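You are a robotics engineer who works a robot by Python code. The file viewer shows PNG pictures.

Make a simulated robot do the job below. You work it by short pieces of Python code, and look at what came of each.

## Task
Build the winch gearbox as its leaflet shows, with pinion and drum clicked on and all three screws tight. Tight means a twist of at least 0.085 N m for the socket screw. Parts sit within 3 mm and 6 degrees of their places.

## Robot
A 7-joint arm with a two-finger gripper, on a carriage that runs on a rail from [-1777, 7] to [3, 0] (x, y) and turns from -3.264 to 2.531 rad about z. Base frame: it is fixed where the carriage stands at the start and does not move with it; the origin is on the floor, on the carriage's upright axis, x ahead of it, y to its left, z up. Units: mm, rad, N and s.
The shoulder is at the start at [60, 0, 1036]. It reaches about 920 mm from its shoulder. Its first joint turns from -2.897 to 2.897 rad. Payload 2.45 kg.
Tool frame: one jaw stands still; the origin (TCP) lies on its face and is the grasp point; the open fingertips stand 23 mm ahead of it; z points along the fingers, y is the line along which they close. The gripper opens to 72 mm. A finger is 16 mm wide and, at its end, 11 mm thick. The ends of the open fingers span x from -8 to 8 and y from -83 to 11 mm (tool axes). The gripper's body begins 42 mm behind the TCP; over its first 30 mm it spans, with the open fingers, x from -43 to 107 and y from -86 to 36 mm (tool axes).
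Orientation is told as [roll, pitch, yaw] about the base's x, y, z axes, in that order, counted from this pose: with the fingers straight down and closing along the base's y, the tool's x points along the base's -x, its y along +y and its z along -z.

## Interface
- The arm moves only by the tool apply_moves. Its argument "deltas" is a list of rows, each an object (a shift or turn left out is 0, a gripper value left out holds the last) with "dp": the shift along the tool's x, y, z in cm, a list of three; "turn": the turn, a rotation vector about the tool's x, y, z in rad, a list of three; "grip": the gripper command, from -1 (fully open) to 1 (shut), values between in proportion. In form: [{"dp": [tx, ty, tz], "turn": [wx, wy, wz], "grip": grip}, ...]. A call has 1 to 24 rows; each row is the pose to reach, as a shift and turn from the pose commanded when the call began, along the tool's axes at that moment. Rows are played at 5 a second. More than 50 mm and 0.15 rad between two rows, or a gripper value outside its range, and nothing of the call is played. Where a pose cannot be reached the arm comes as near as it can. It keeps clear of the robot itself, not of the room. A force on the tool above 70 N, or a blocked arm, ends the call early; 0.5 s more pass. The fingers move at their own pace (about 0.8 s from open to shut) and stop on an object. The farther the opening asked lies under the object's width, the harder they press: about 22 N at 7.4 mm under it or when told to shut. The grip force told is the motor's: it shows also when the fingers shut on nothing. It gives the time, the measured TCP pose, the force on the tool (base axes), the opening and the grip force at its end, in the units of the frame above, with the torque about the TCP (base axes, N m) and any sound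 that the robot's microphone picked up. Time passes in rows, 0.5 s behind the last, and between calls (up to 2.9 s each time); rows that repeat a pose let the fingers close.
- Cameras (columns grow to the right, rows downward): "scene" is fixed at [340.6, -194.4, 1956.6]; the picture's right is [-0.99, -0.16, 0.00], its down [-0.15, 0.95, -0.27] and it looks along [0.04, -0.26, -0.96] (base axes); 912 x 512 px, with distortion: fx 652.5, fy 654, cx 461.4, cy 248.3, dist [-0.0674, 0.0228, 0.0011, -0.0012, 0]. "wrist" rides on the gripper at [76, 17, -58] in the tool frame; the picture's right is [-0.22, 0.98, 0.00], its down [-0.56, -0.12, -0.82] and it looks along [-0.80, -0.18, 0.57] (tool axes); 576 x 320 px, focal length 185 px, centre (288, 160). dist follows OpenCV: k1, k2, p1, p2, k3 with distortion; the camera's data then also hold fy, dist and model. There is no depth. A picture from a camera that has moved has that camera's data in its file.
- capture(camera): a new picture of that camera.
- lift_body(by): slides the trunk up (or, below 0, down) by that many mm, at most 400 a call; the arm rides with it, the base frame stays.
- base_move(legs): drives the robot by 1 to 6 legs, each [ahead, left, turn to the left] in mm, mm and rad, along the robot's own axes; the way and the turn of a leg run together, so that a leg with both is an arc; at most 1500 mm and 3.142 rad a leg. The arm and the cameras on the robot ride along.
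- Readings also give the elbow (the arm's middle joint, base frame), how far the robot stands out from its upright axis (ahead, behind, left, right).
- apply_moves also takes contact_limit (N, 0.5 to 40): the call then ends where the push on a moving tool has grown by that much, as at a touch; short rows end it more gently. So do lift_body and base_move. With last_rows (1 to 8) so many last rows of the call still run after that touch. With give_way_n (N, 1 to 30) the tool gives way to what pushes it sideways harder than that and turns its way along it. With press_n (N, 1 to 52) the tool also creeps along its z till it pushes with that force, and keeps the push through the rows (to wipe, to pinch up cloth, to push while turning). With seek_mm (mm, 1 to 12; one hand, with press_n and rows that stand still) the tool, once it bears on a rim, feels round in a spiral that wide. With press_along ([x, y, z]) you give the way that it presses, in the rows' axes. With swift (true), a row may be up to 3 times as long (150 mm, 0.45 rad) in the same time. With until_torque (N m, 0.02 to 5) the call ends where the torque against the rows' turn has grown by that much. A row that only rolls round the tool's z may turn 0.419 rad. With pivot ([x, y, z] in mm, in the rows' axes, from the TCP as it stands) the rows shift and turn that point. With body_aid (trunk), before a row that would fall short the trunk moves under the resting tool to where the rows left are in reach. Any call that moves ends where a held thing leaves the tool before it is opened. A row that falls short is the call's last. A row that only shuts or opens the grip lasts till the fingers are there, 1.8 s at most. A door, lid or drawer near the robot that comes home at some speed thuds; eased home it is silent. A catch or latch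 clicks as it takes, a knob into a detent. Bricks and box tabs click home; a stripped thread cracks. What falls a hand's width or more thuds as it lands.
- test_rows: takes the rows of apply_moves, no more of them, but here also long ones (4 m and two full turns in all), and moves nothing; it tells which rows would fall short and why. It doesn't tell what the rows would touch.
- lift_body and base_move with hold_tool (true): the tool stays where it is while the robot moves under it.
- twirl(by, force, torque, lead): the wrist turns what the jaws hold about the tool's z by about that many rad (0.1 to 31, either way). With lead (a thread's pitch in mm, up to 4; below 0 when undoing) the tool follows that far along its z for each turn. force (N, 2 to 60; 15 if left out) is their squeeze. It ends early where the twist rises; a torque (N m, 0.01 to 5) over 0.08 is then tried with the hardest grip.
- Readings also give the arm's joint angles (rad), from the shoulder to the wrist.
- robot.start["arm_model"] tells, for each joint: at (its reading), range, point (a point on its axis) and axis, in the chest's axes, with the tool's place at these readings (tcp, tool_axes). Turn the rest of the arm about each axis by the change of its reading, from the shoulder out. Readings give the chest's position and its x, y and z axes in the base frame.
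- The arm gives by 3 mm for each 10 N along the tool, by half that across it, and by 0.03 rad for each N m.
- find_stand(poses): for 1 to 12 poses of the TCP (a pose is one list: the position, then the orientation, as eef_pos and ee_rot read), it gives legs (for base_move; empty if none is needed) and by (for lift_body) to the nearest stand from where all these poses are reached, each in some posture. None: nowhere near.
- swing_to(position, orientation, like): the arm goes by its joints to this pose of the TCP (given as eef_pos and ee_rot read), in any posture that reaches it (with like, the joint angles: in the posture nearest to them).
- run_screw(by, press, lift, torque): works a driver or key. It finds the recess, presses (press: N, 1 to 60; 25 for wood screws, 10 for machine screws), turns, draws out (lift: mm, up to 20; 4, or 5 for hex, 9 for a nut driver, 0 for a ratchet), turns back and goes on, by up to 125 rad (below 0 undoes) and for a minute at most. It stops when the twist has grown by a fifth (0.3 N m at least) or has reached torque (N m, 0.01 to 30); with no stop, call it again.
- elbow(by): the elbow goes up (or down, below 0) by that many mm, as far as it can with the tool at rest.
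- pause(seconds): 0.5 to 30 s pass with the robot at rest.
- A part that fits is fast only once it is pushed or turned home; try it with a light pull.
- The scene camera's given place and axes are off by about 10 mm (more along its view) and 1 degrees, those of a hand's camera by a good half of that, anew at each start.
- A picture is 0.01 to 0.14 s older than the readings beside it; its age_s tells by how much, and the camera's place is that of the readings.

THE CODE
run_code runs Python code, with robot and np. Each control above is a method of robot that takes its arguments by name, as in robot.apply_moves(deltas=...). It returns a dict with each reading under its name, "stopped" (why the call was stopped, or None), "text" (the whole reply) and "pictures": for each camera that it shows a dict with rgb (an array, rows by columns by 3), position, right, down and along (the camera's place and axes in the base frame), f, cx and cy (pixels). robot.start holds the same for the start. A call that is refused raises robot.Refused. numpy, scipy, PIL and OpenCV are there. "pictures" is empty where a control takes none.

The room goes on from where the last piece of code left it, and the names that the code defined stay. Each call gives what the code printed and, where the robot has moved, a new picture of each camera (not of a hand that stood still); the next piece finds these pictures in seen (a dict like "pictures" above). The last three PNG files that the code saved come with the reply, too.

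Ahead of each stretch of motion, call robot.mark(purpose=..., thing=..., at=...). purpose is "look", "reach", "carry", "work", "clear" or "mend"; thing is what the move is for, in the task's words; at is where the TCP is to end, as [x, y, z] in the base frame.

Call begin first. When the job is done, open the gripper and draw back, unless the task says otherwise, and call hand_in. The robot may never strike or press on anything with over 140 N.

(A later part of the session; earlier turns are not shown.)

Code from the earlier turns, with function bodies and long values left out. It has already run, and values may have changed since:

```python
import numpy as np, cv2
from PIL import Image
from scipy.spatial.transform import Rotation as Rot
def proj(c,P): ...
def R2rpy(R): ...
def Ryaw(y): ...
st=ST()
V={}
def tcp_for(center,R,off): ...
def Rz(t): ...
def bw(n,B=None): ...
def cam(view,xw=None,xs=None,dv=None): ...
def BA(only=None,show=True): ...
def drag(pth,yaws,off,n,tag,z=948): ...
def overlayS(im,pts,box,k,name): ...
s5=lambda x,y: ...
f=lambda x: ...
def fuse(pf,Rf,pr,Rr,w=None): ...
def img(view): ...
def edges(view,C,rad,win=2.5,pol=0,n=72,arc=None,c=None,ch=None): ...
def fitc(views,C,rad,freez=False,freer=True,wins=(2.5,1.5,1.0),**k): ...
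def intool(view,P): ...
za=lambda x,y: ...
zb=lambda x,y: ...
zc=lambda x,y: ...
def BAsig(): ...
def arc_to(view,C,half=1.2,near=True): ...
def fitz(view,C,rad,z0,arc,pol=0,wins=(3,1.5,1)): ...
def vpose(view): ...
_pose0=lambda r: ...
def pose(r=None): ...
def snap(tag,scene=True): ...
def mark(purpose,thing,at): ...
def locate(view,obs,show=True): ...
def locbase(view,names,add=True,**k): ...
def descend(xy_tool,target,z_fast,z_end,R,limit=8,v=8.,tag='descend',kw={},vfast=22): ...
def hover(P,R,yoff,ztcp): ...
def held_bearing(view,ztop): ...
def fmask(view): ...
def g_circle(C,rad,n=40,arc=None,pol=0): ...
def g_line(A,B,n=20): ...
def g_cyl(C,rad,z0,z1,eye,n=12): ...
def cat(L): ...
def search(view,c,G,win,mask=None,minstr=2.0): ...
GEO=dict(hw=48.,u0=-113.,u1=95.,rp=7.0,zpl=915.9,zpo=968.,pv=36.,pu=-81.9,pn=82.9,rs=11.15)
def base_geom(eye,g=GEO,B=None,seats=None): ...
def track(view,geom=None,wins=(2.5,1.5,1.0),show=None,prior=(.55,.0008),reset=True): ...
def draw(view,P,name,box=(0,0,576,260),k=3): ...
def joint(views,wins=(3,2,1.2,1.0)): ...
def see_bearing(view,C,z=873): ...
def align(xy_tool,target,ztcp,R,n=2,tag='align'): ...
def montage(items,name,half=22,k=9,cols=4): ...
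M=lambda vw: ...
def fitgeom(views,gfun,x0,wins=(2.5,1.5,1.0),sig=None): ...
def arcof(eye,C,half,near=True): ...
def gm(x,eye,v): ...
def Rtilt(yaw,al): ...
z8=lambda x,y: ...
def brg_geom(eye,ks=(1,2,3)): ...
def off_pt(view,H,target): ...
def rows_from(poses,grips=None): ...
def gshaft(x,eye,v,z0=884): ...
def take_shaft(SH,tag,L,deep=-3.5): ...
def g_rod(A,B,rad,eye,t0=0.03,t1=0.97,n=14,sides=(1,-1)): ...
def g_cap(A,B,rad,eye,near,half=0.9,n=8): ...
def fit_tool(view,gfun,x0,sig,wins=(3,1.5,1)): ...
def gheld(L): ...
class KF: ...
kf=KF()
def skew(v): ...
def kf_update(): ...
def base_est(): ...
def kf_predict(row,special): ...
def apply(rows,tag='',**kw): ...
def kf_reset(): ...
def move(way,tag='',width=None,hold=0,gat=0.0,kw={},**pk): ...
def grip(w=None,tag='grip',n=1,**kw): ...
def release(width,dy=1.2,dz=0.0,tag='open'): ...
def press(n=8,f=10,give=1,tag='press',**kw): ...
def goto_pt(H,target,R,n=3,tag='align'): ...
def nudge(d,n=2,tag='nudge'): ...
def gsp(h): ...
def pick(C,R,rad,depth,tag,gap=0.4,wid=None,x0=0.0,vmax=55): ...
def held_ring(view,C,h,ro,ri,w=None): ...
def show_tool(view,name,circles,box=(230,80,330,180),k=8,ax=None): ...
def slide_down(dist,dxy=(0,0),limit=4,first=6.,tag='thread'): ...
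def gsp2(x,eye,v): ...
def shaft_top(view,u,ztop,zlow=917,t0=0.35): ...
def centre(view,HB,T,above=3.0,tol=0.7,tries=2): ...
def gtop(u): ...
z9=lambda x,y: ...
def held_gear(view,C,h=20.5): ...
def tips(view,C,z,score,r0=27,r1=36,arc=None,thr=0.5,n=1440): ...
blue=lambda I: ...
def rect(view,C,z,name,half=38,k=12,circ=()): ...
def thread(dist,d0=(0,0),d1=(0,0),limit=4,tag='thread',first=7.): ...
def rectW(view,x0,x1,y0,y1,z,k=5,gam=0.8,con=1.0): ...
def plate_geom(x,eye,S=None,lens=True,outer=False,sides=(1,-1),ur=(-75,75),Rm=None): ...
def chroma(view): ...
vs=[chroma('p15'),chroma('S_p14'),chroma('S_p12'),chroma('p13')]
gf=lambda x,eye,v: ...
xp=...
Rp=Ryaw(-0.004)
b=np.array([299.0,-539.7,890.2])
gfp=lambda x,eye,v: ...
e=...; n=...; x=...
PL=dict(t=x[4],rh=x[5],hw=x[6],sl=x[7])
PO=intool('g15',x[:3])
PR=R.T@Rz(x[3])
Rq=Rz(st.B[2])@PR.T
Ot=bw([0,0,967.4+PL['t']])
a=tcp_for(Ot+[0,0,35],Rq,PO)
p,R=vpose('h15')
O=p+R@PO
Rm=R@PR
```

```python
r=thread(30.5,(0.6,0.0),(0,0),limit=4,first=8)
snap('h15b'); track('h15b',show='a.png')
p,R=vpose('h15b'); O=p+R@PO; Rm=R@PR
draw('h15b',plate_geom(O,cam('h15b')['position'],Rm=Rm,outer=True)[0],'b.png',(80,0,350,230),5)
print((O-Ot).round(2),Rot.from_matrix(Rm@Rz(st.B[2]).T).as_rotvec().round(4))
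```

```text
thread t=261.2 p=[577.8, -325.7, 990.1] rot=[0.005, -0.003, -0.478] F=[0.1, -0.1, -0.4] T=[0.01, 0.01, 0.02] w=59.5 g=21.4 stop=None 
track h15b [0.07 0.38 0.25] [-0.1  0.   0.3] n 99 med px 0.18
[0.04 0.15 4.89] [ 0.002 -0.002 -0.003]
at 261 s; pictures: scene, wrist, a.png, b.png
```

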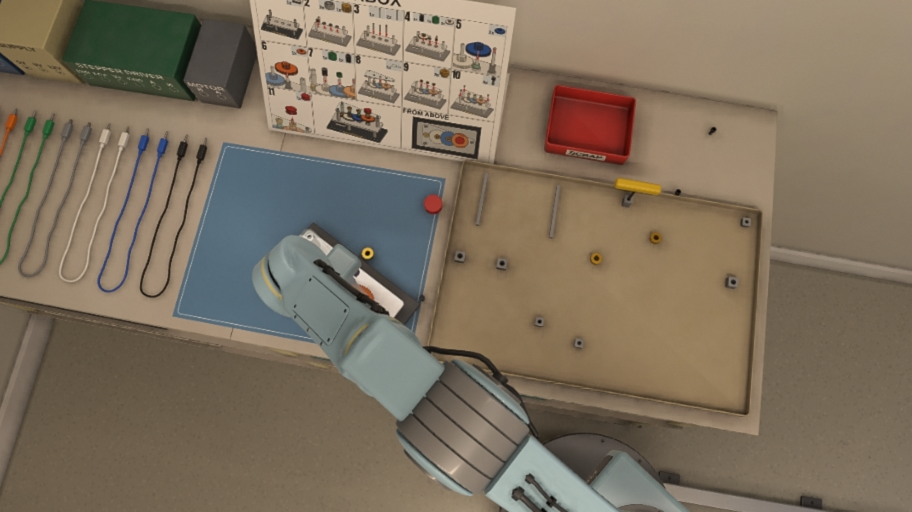

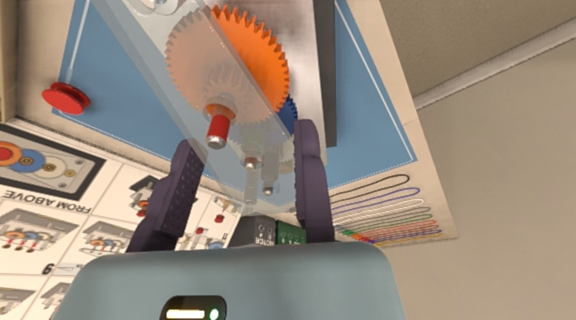

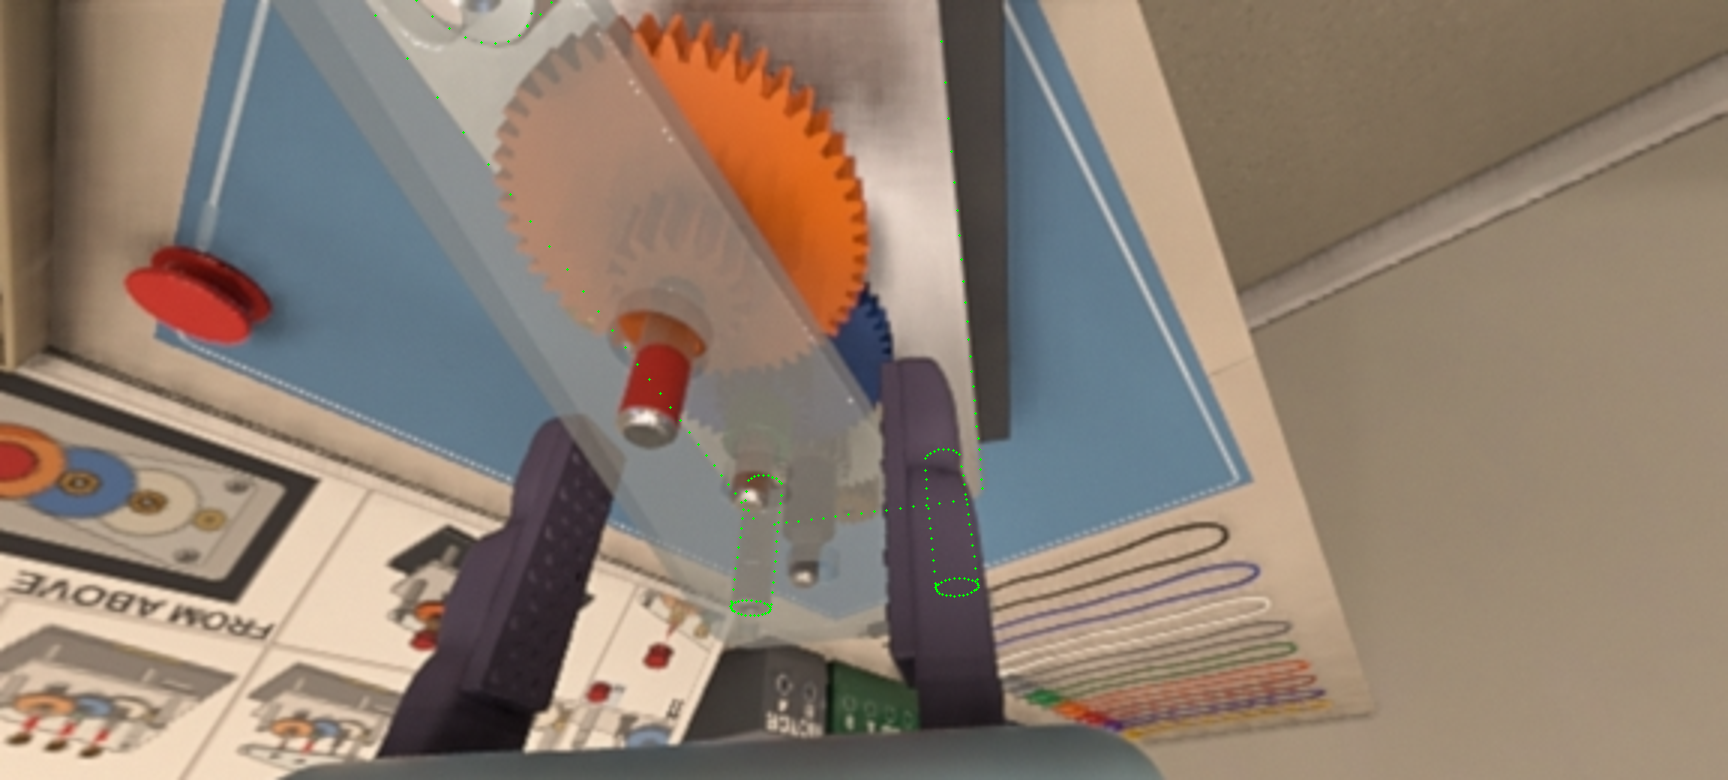

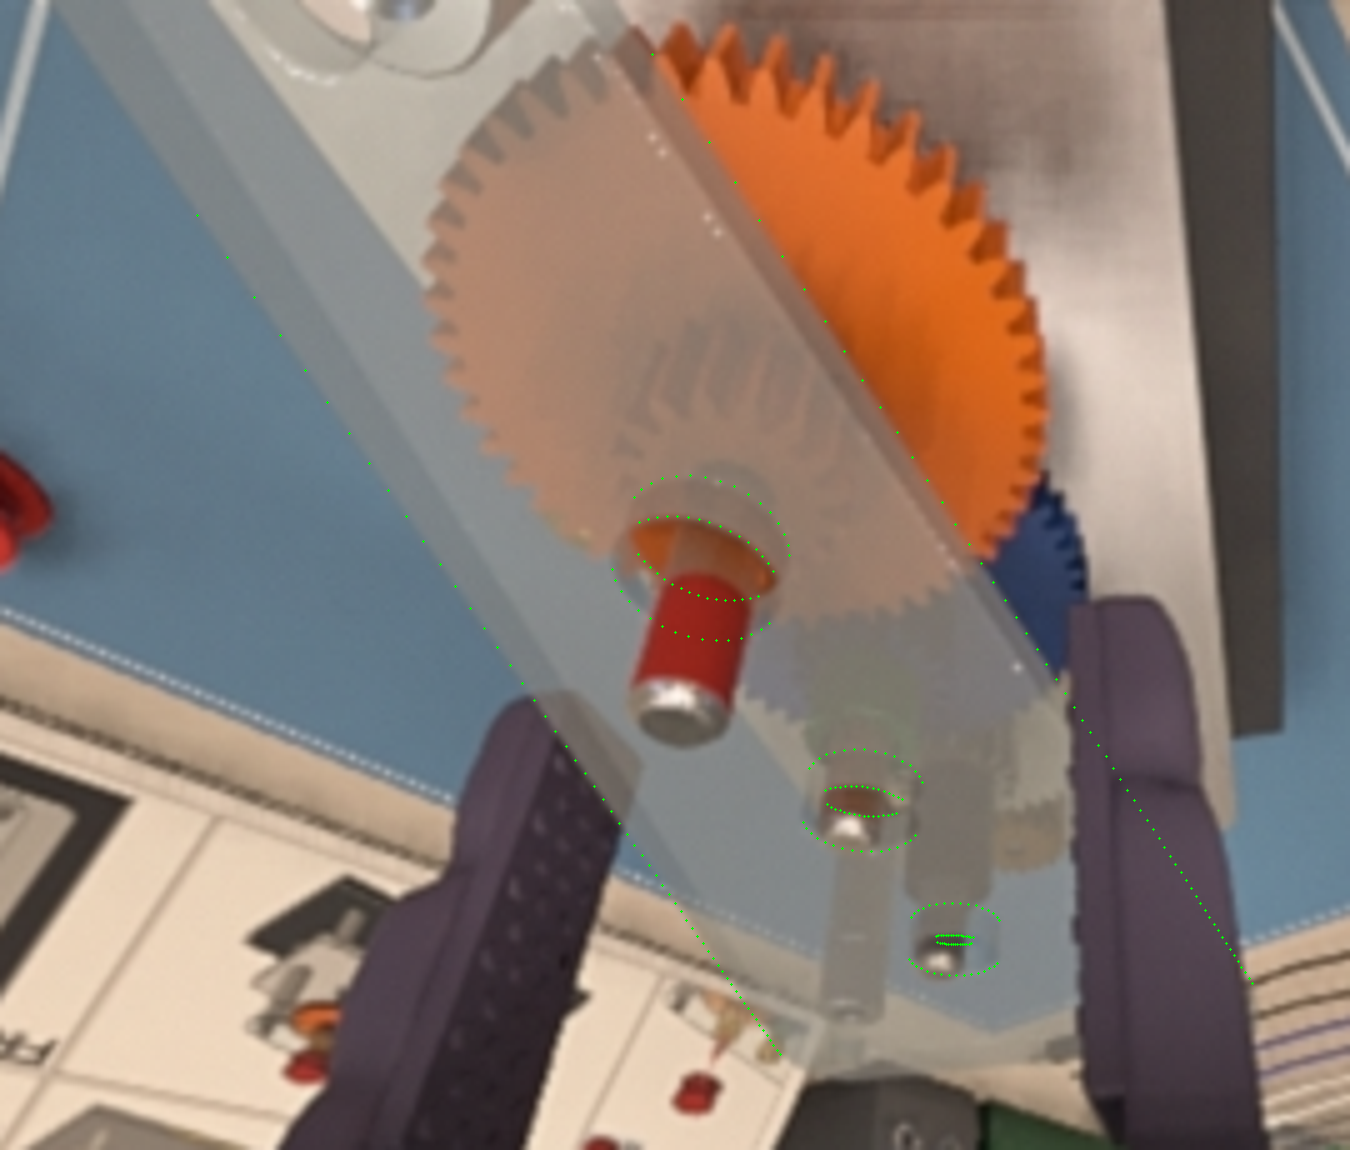

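```python
kf_update(); r=apply([{'dp':[float(q) for q in kf.R.T@np.array([0,0,-z])/10]} for z in (1.5,3,4,5,6,7)],'set',contact_limit=3)
snap('i15'); track('i15')
p,R=vpose('i15'); O=p+R@PO; Rm=R@PR
print((O-Ot).round(2),Rot.from_matrix(Rm@Rz(st.B[2]).T).as_rotvec().round(4))
G=cat([plate_geom(O,cam('i15')['position'],Rm=Rm,outer=True),g_circle(bw([0,83.1,967.4]),7,40)])
draw('i15',G[0],'b.png',(80,0,350,230),5)
```

```text
set t=262.9 p=[578.1, -326.8, 985.3] rot=[0.001, -0.005, -0.478] F=[0.4, -1.4, 0.6] T=[-0.02, 0.0, 0.01] w=59.5 g=21.6 stop=stopped in row 6: the force on the tool changed by as much as was asked; the commanded pose now lies on the row's line, as far along as the tool got stopped in row 6: the force on the tool changed by as much as was asked; the commanded pose now lies on the row's line, as far along as the tool got
track i15 [0.2  0.22 0.3 ] [0.  0.1 0.3] n 102 med px 0.18
[ 0.11 -0.97  0.54] [-0.001 -0.003 -0.002]
at 263 s; pictures: scene, wrist, b.png
```

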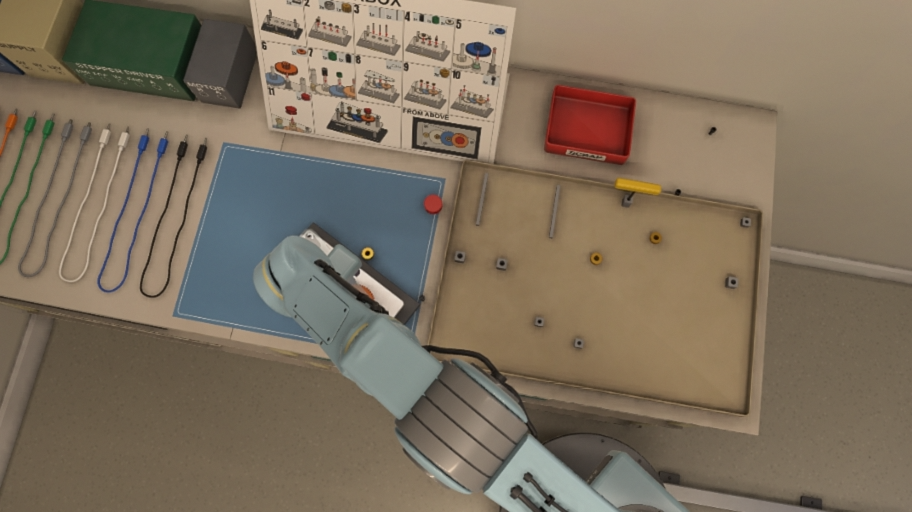

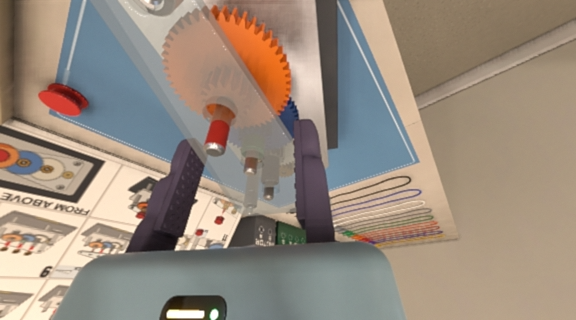

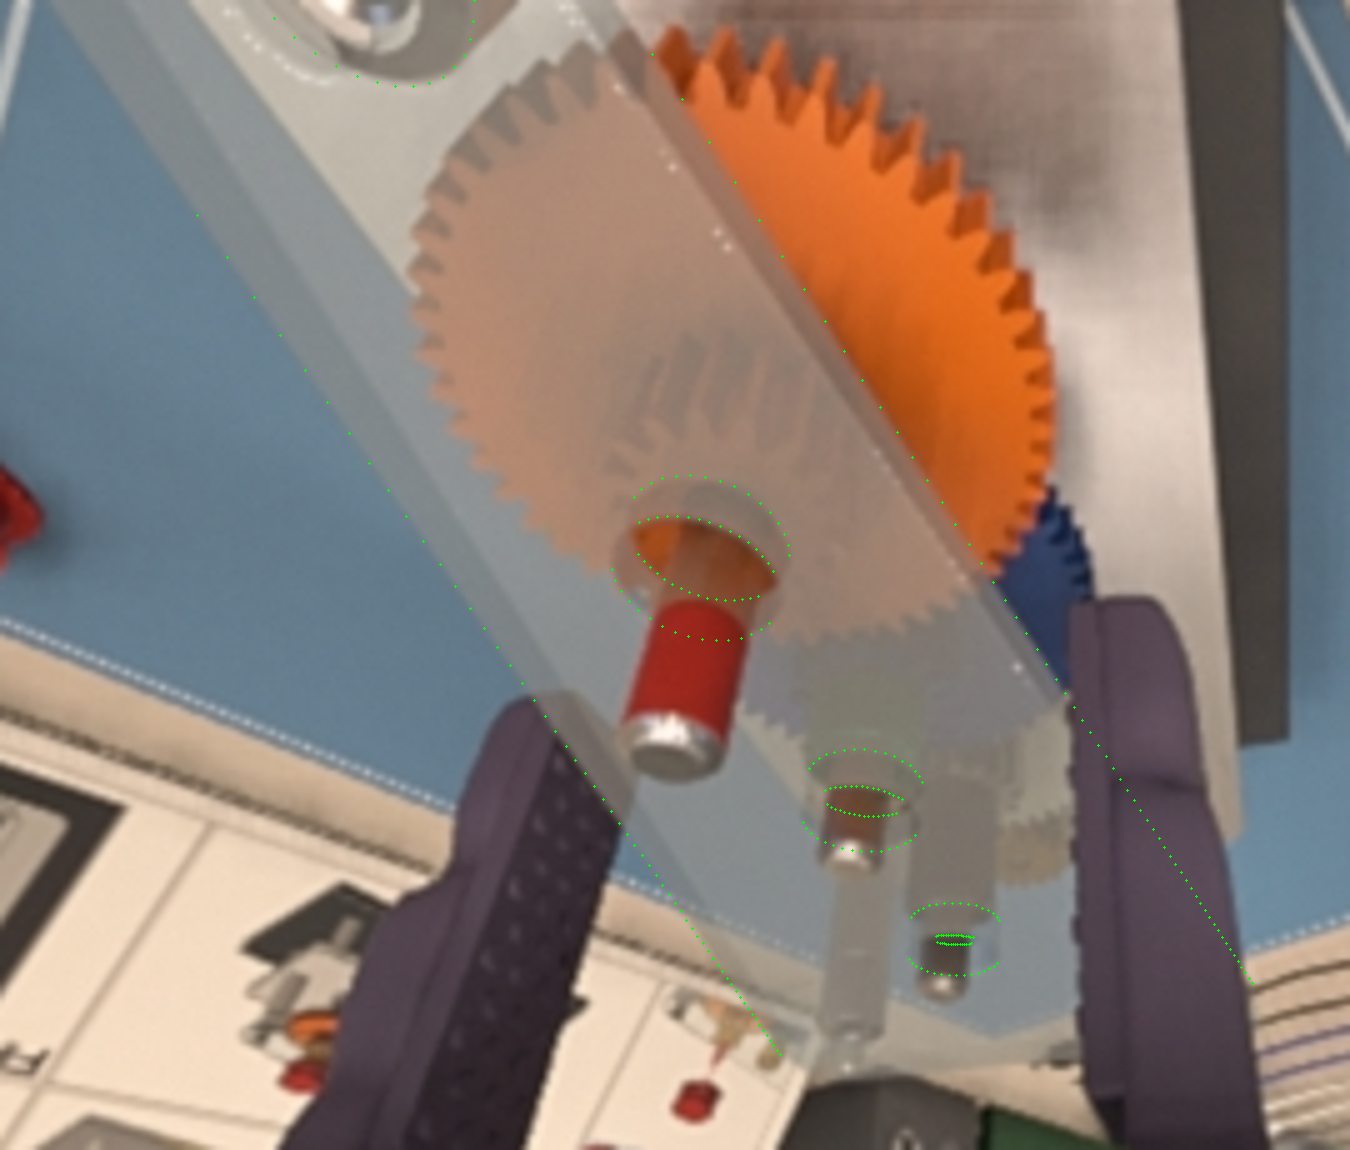

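```python
def rectP(view,O,Rm,z,v0,v1,u0,u1,k=25,circ=()):
    Vv,U=np.meshgrid(v0+(np.arange(int((v1-v0)*k))+0.5)/k,u1-(np.arange(int((u1-u0)*k))+0.5)/k)
    P=O+np.stack([Vv,U,z+0*U],-1).reshape(-1,3)@Rm.T; uv=proj(cam(view),P).reshape(*U.shape,2).astype(np.float32)
    o=cv2.remap(img(view),uv[...,0],uv[...,1],cv2.INTER_CUBIC).astype(float); m=np.median(o[o>0]); o=np.ascontiguousarray(np.clip((o-m)*2+m,0,255).astype(np.uint8))
    for (v_,u_,r_,col) in circ: cv2.circle(o,(int((v_-v0)*k),int((u1-u_)*k)),int(r_*k),col,1)
    return o
pg,Rg=vpose('g15'); Og=pg+Rg@PO; Rmg=Rg@PR
pn=Rm.T@(bw([0,83.1,967.4])-O); print(pn)
ims=[rectP('g15',Og,Rmg,0,-10,10,72,90,circ=[(0,83.1,4,(0,255,0))]),rectP('g15',Og,Rmg,-PL['t'],-10,10,72,90,circ=[(0,83.1,3,(0,255,0))]),
     rectP('i15',O,Rm,-PL['t'],-10,10,72,90,circ=[(0,83.1,3,(0,255,0)),(pn[0],pn[1],7,(255,0,255)),(pn[0],pn[1],3,(255,0,255))])]
Image.fromarray(np.hstack(ims)).save('a.png')
Image.fromarray(rectW('S_p14',205,410,-630,-510,877,k=7,con=2)).save('b.png')
```

```text
[ 0.646 83.656 -5.958]
at 263 s; pictures: a.png, b.png
```

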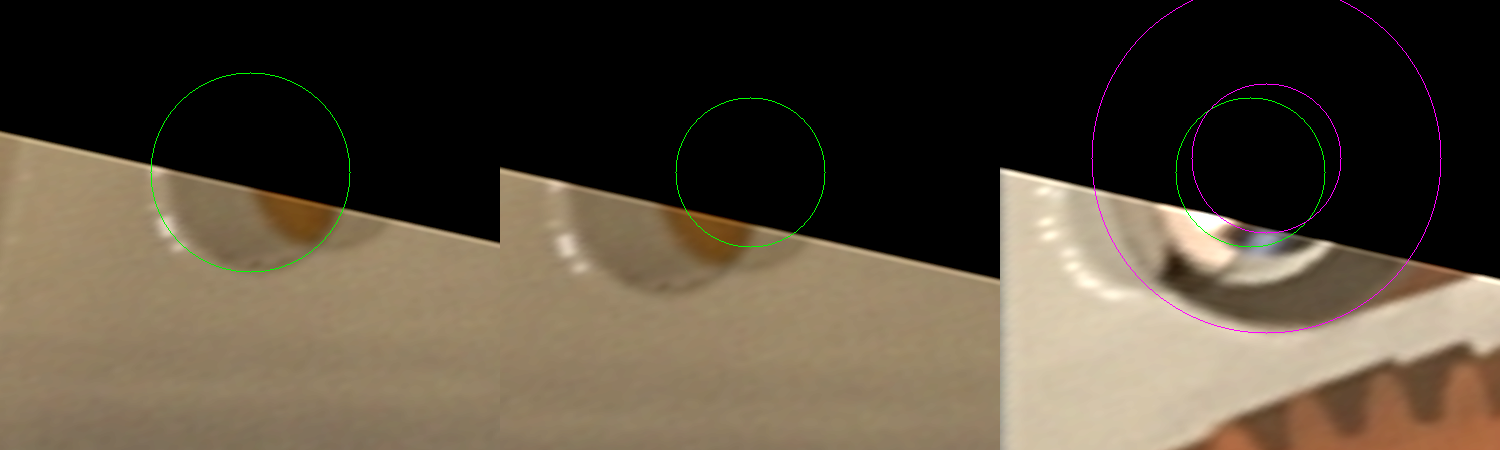

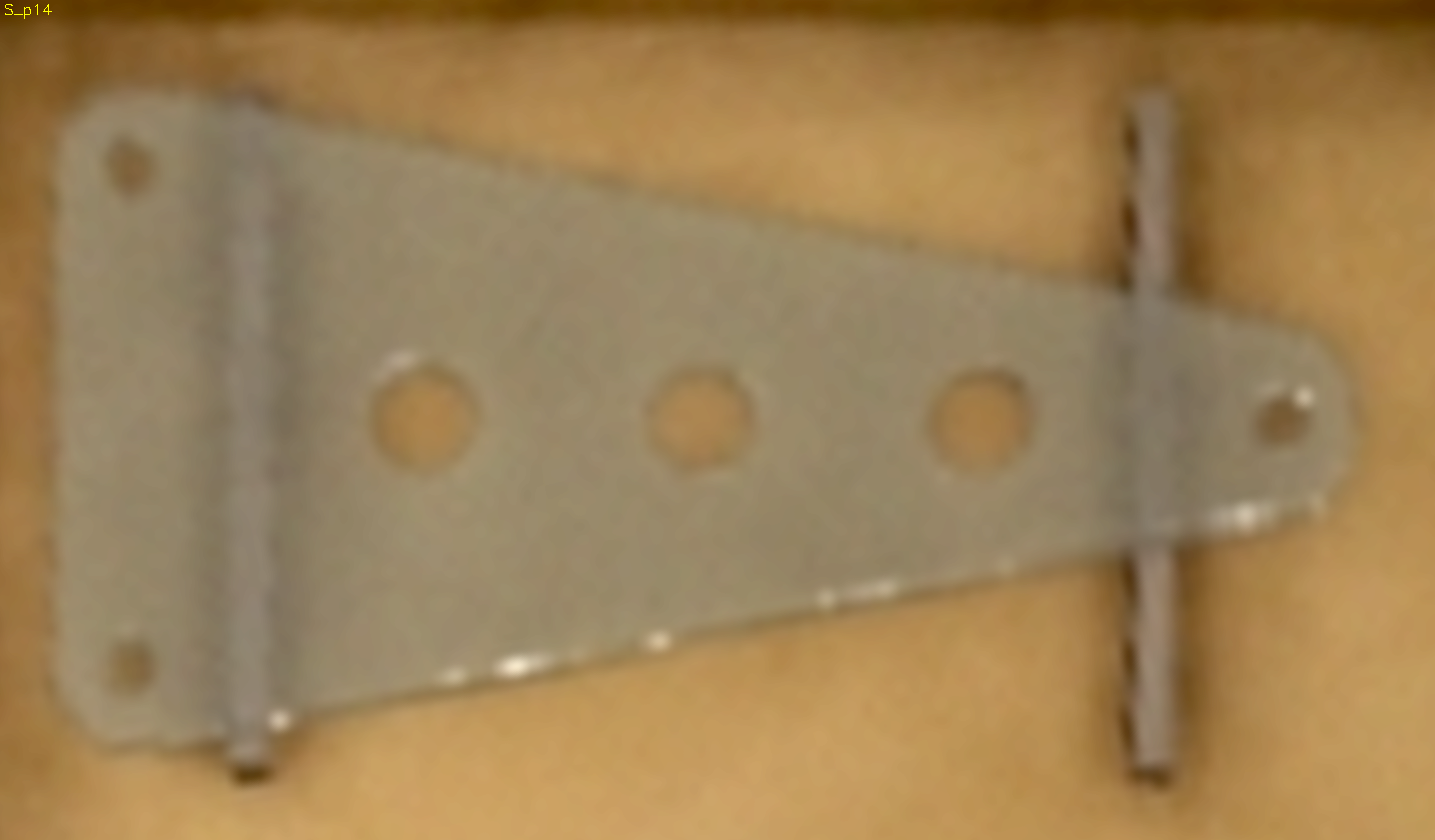

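```python
mark('work','top plate',pose()[0]+[0,0.9,0])
nudge([-0.1,0.9,0],n=1); snap('i15b'); track('i15b')
p,R=vpose('i15b'); O=p+R@PO; Rm=R@PR
print((O-Ot).round(2),Rot.from_matrix(Rm@Rz(st.B[2]).T).as_rotvec().round(4))
for nm,q in [('N',[0,83.1,967.4]),('L',[36,-82.3,967.4]),('R',[-36,-82.3,967.4])]: print(nm,(Rm.T@(bw(q)-O)-[q[0],q[1],0]).round(2))
G=cat([plate_geom(O,cam('i15b')['position'],Rm=Rm,outer=True),g_circle(bw([0,83.1,967.4]),7,40)])
draw('i15b',G[0],'b.png',(80,0,350,230),5)
```

```text
nudge t=263.3 p=[578.4, -325.0, 985.9] rot=[0.003, -0.005, -0.478] F=[0.4, 0.0, -0.5] T=[0.04, 0.03, 0.01] w=59.5 g=21.8 stop=None 
track i15b [-0.22 -0.43 -0.07] [-0.2  0.1  0.2] n 104 med px 0.21
[0.4  0.82 0.97] [ 0.001 -0.003 -0.002]
N [-1.11 -0.01 -6.41]
L [-0.74  0.08 -6.85]
R [-0.74 -0.09 -6.73]
at 263 s; pictures: scene, wrist, b.png
```

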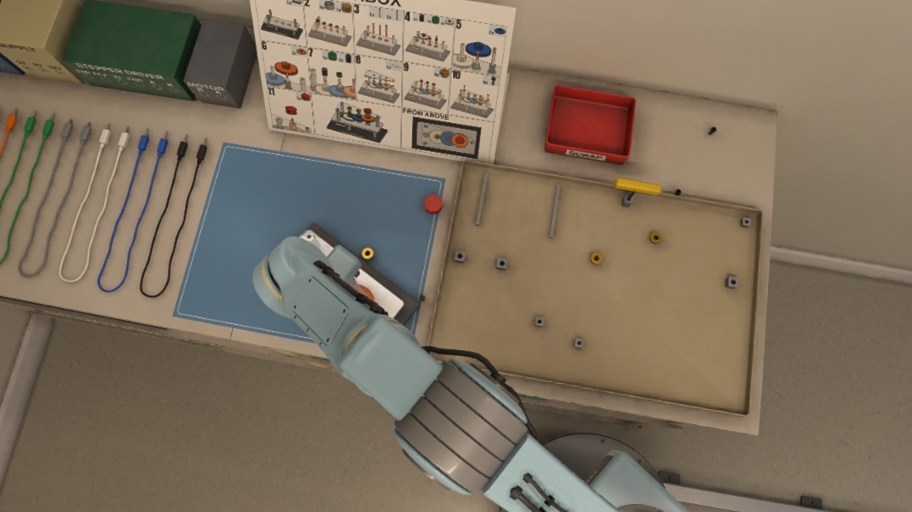

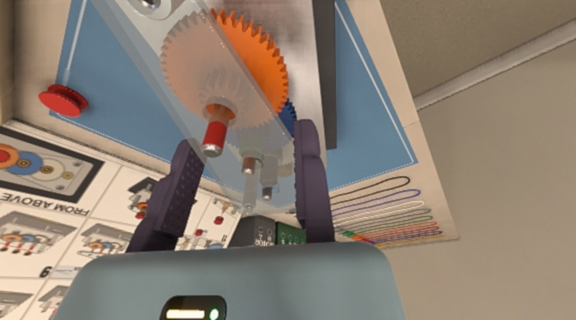

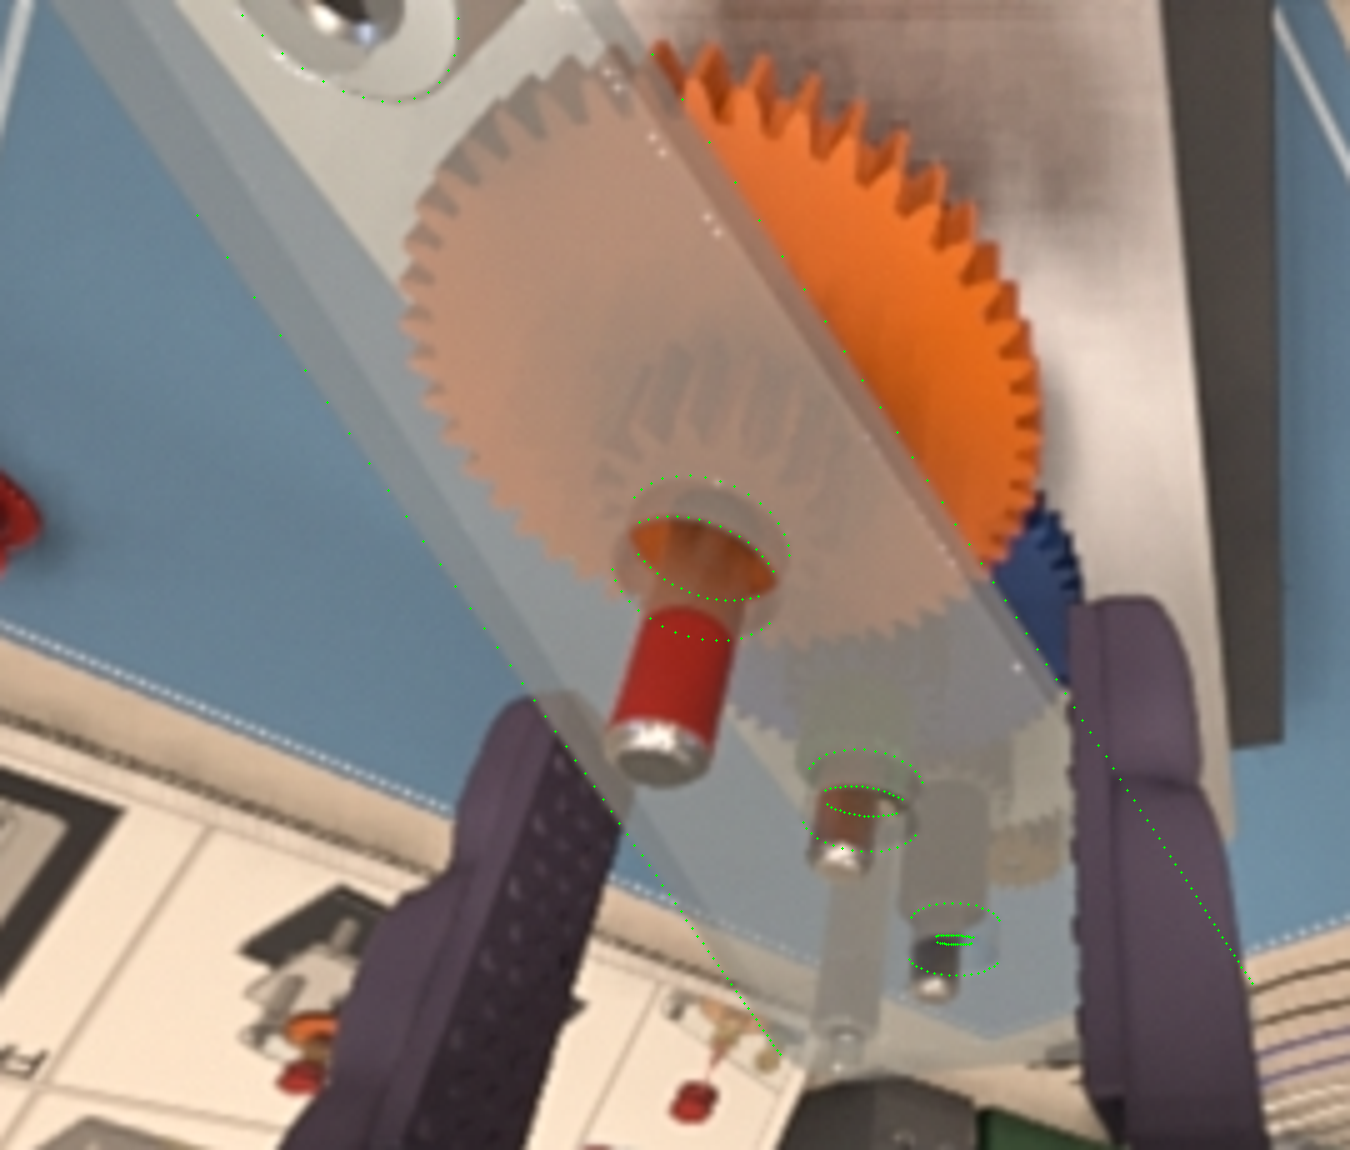

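```python
mark('clear','top plate',pose()[0]+[1.5,2.7,0])
apply([{'dp':[0,-0.02,0.09]},{'dp':[0,-0.02,0.09],'grip':-1.0},{'dp':[0,-0.02,0.09]},{'dp':[0,0.3,0.05]}],'open')
snap('j15'); track('j15')
def fit_plate(view,x0,wins=(3,2,1.2),ch=False,sides=(1,-1)):
    x,n,e=fitgeom([view],lambda x,eye,v: plate_geom(x,eye,sides=sides,outer=True),x0,wins=wins,sig=[3,3,0.15,.02]); 
    Rm=Rz(x[3]); print('plate',x.round(3),n,e,'post off:',[(Rm.T@(bw(q)-x[:3])-[q[0],q[1],0])[:2].round(2) for q in ([0,83.1,967.4],[36,-82.3,967.4],[-36,-82.3,967.4])]); return x
xpl=fit_plate('j15',np.r_[Ot[:2],973.3,st.B[2]-0.002])
G=cat([plate_geom(xpl,cam('j15')['position'],outer=True),g_circle(bw([0,83.1,967.4]),7,40)])
draw('j15',G[0],'b.png',(80,0,350,230),5)
```

```text
open t=264.8 p=[581.7, -323.8, 986.5] rot=[0.005, -0.003, -0.478] F=[0.2, -0.5, -1.0] T=[-0.02, -0.02, 0.02] w=71.8 g=0.0 stop=None 
track j15 [0.14 0.42 0.04] [-0.1  0.   0.4] n 105 med px 0.29
plate [ 574.793 -357.203  973.481    1.096] 254 0.22 post off: [array([-0.24,  0.04]), array([-0.03,  0.09]), array([-0.03, -0.  ])]
at 265 s; pictures: scene, wrist, b.png
```

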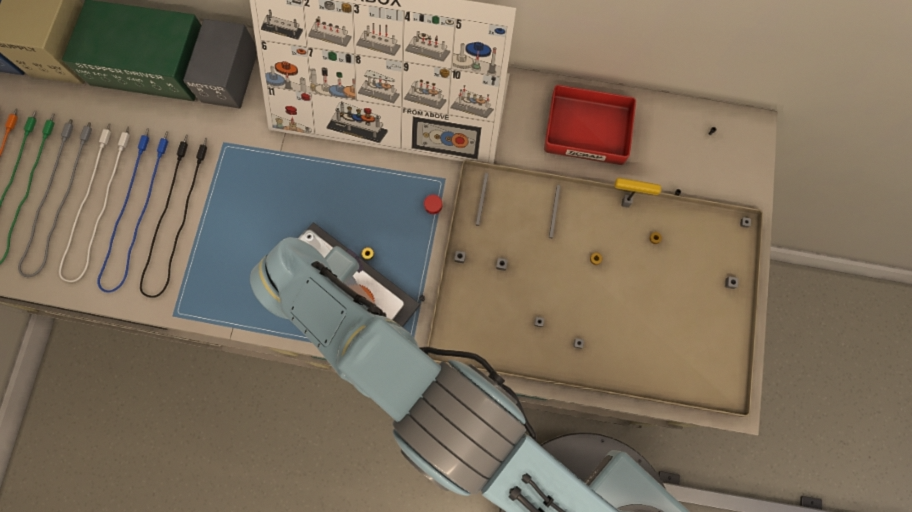

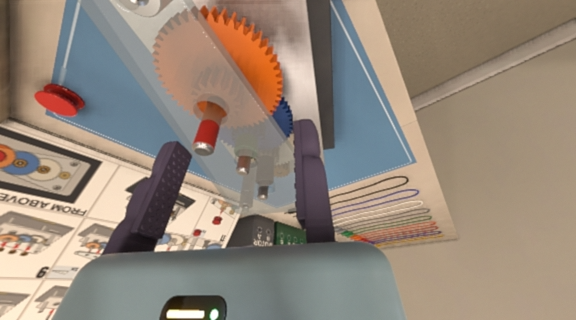

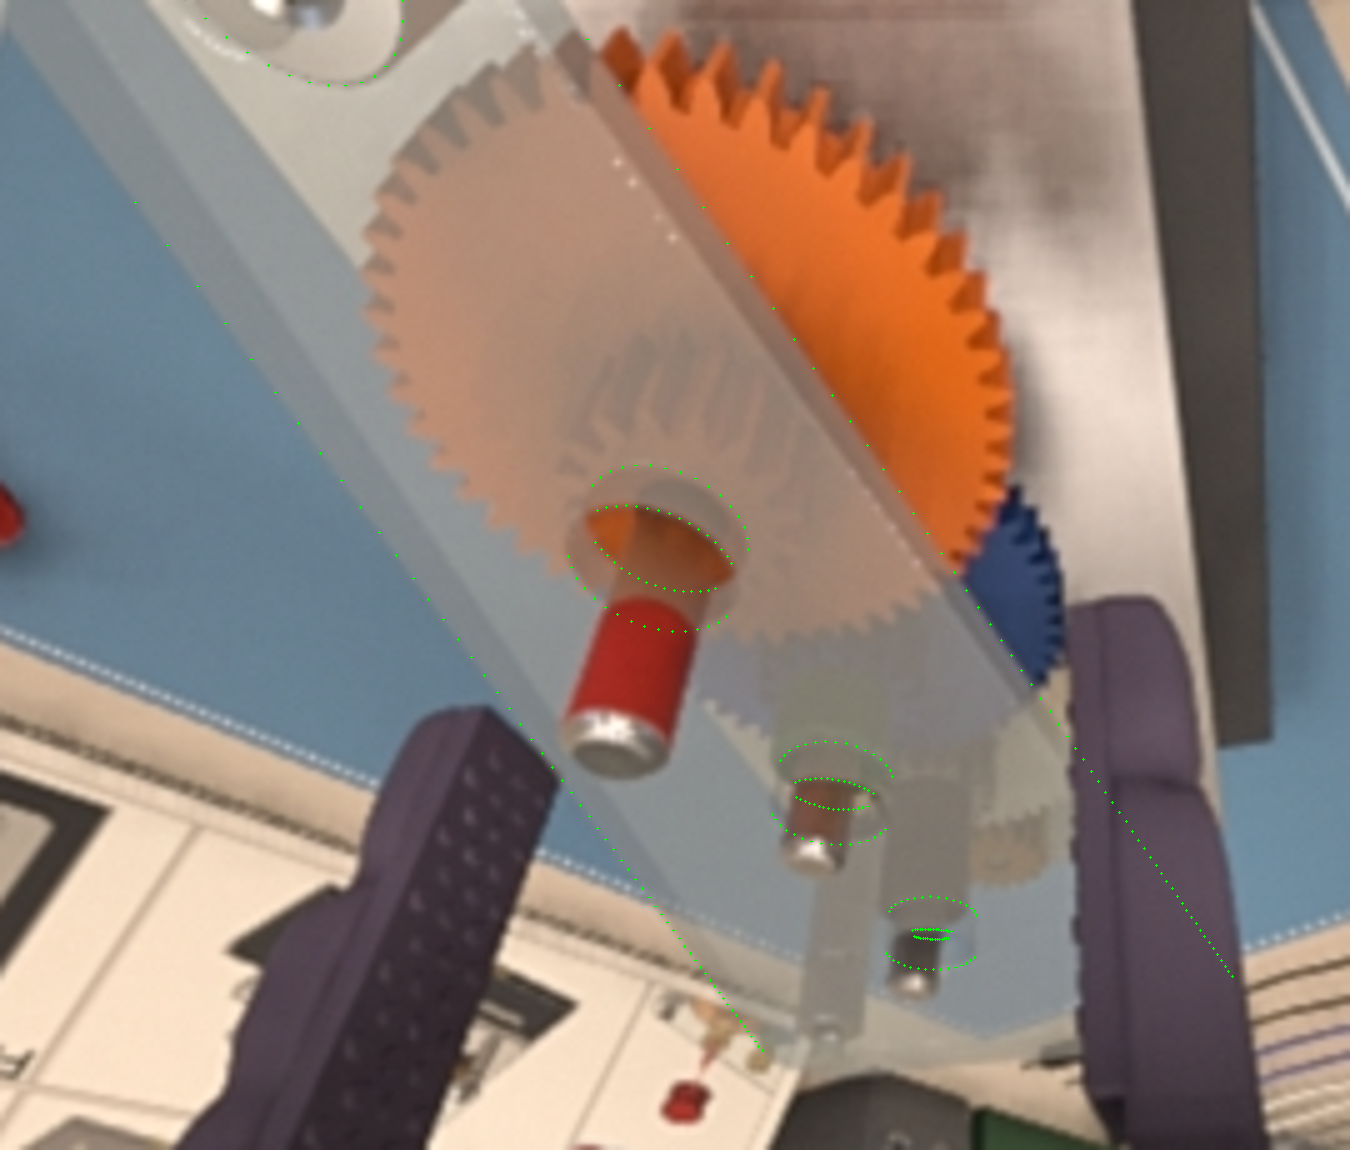

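```python
b1=np.array([65,-552,872.]); b2=np.array([163,-497.5,872.]); b3=np.array([552,-438.7,869.])
montage([('g12',b2),('p12',b2),('g14',b2),('p12',b1),('g13',b3),('p11',b3),('h13',b3),('p15',b3)],'a.png',half=22,k=9)
print(GEO)
cands=[v for v in V if not v.endswith('C') and 's' in V[v]]
print(cands)
```

```text
{'hw': np.float64(49.953127515886536), 'u0': np.float64(-112.44067237686697), 'u1': np.float64(96.04916997051029), 'rp': np.float64(6.886199141561687), 'zpl': np.float64(915.0251525313017), 'zpo': np.float64(967.3820427084598), 'pv': np.float64(35.9930787671815), 'pu': np.float64(-82.33984331417956), 'pn': np.float64(83.1396776401184), 'rs': np.float64(11.146364729363873)}
['v0', 'v1', 'v2', 'v3', 'v4', 'v5', 'v6', 'v7', 'v8', 'v9', 'v10', 'v11', 'v12', 'v13', 'v14', 'v15', 'g1', 'h1', 'i1', 'p2', 'g2', 'h2', 'i2', 'i2b', 'i2c', 'p3', 'g3', 'h3', 'i3', 'p4', 'g4', 'h4', 'h4b', 'i4', 'i4b', 'p5', 'g5', 'h5', 'i5', 'p6', 'g6', 'h6', 'i6', 'p7', 'g7', 'h7', 'h7b', 'h7c', 'i7', 'p8', 'g8', 'h8', 'h8b', 'i8', 'p9', 'g9', 'h9', 'h9b', 'h9bb', 'i9', 'i9b', 'p10', 'g10', 'h10', 'i10', 'p11', 'g11', 'h11', 'h11b', 'i11', 'p12', 'g12', 'h12', 'h12b', 'i12', 'p13', 'g13', 'h13', 'h13b', 'i13', 'p14', 'g14', 'h14', 'h14b', 'h14c', 'i14', 'p15', 'g15', 'h15', 'h15b', 'i15', 'i15b', 'j15']
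at 265 s; pictures: a.png
```

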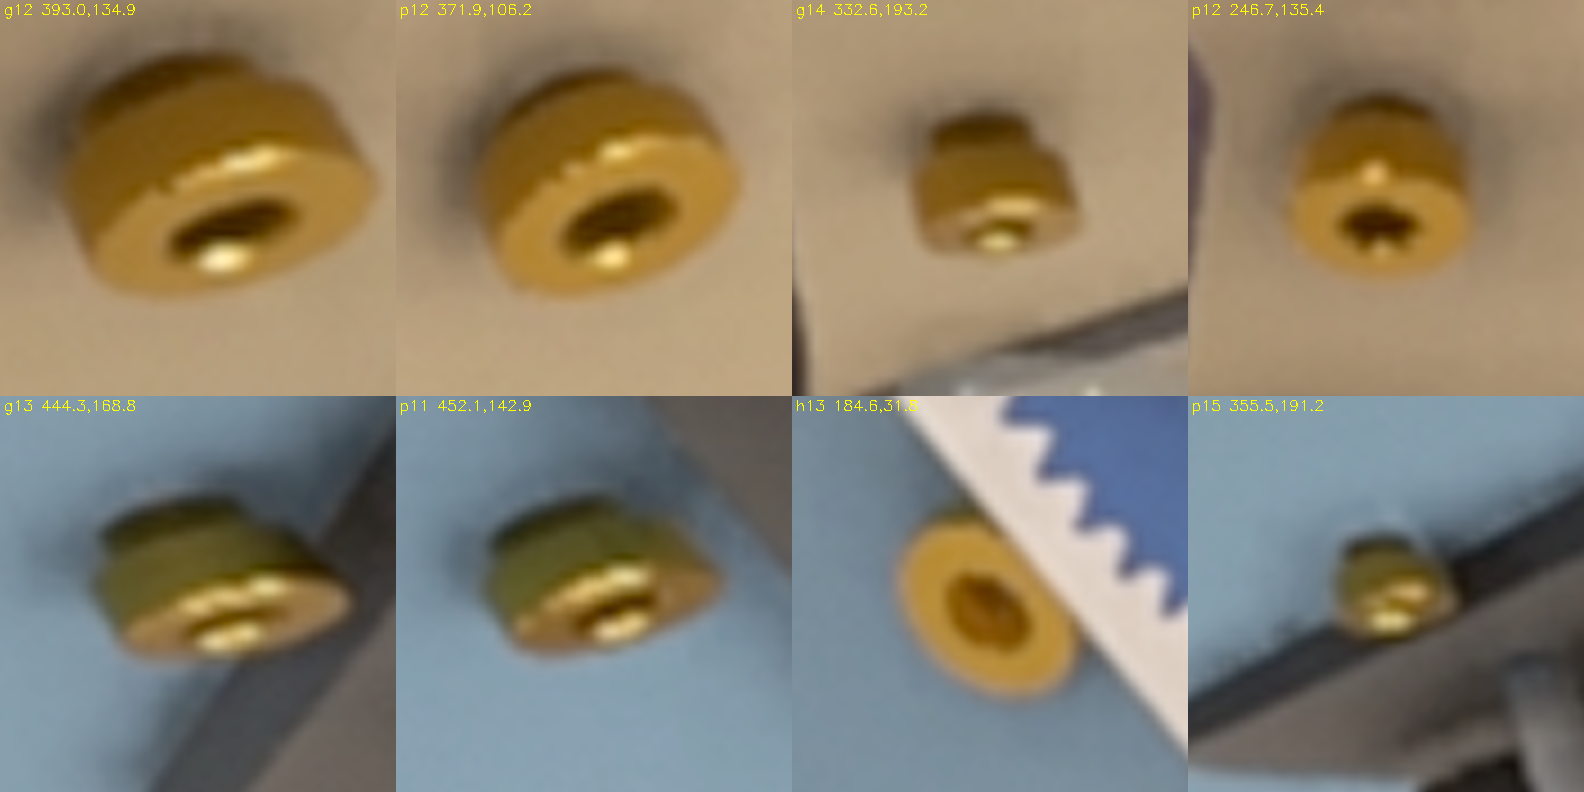

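```python
BU=dict(rf=10.,hf=7.,rb=7.,H=13.,ri=4.1)
def bush_geom(T,eye,S=None,ax=np.array([0,0,-1.]),bore=True):
    S=S or BU; T=np.array(T[:3]); F=T+S['hf']*ax; B=T+S['H']*ax
    L=[g_cap(T,F,S['rf'],eye,False,1.5,20),g_cap(F,T,S['rf'],eye,True,1.4,16),g_rod(T,F,S['rf'],eye,0.15,0.85,5)]
    d=eye-B; h=-(d@ax); s=np.linalg.norm(d+h*ax)/h*(S['H']-S['hf'])
    if s>S['rf']-S['rb']+0.8: L.append(g_cap(B,T,S['rb'],eye,True,0.6,10))
    if bore: L.append(g_cap(T,F,S['ri'],eye,True,1.9,16))
    return cat(L)
gfb=lambda x,eye,v: bush_geom(x,eye,dict(rf=x[3],hf=x[4],rb=x[5],H=x[6],ri=x[7]))
x,n,e=fitgeom(['g12','p12','g14','p14','p5','p6'][:4],gfb,[163,-497.5,877,10,7,7,13,4.1],wins=(3.5,2.5,1.5,1.2),sig=[4,4,3,1,2,1,3,.5]); print(x.round(2),n,e)
for v in ['g12','g14']:
    u,v_=proj(cam(v),x[:3]-[0,0,5])[0]; draw(v,gfb(x,cam(v)['position'],v)[0],v+'.png',(int(u)-25,int(v_)-25,int(u)+25,int(v_)+25),14)
Image.fromarray(np.hstack([np.array(Image.open(v+'.png')) for v in ['g12','g14']])).save('a.png')
xb2=x.copy()
```

```text
[ 162.54 -496.03  876.43    9.77    7.6     6.37   13.18    4.37] 268 0.21
at 265 s; pictures: g12.png, g14.png, a.png
```

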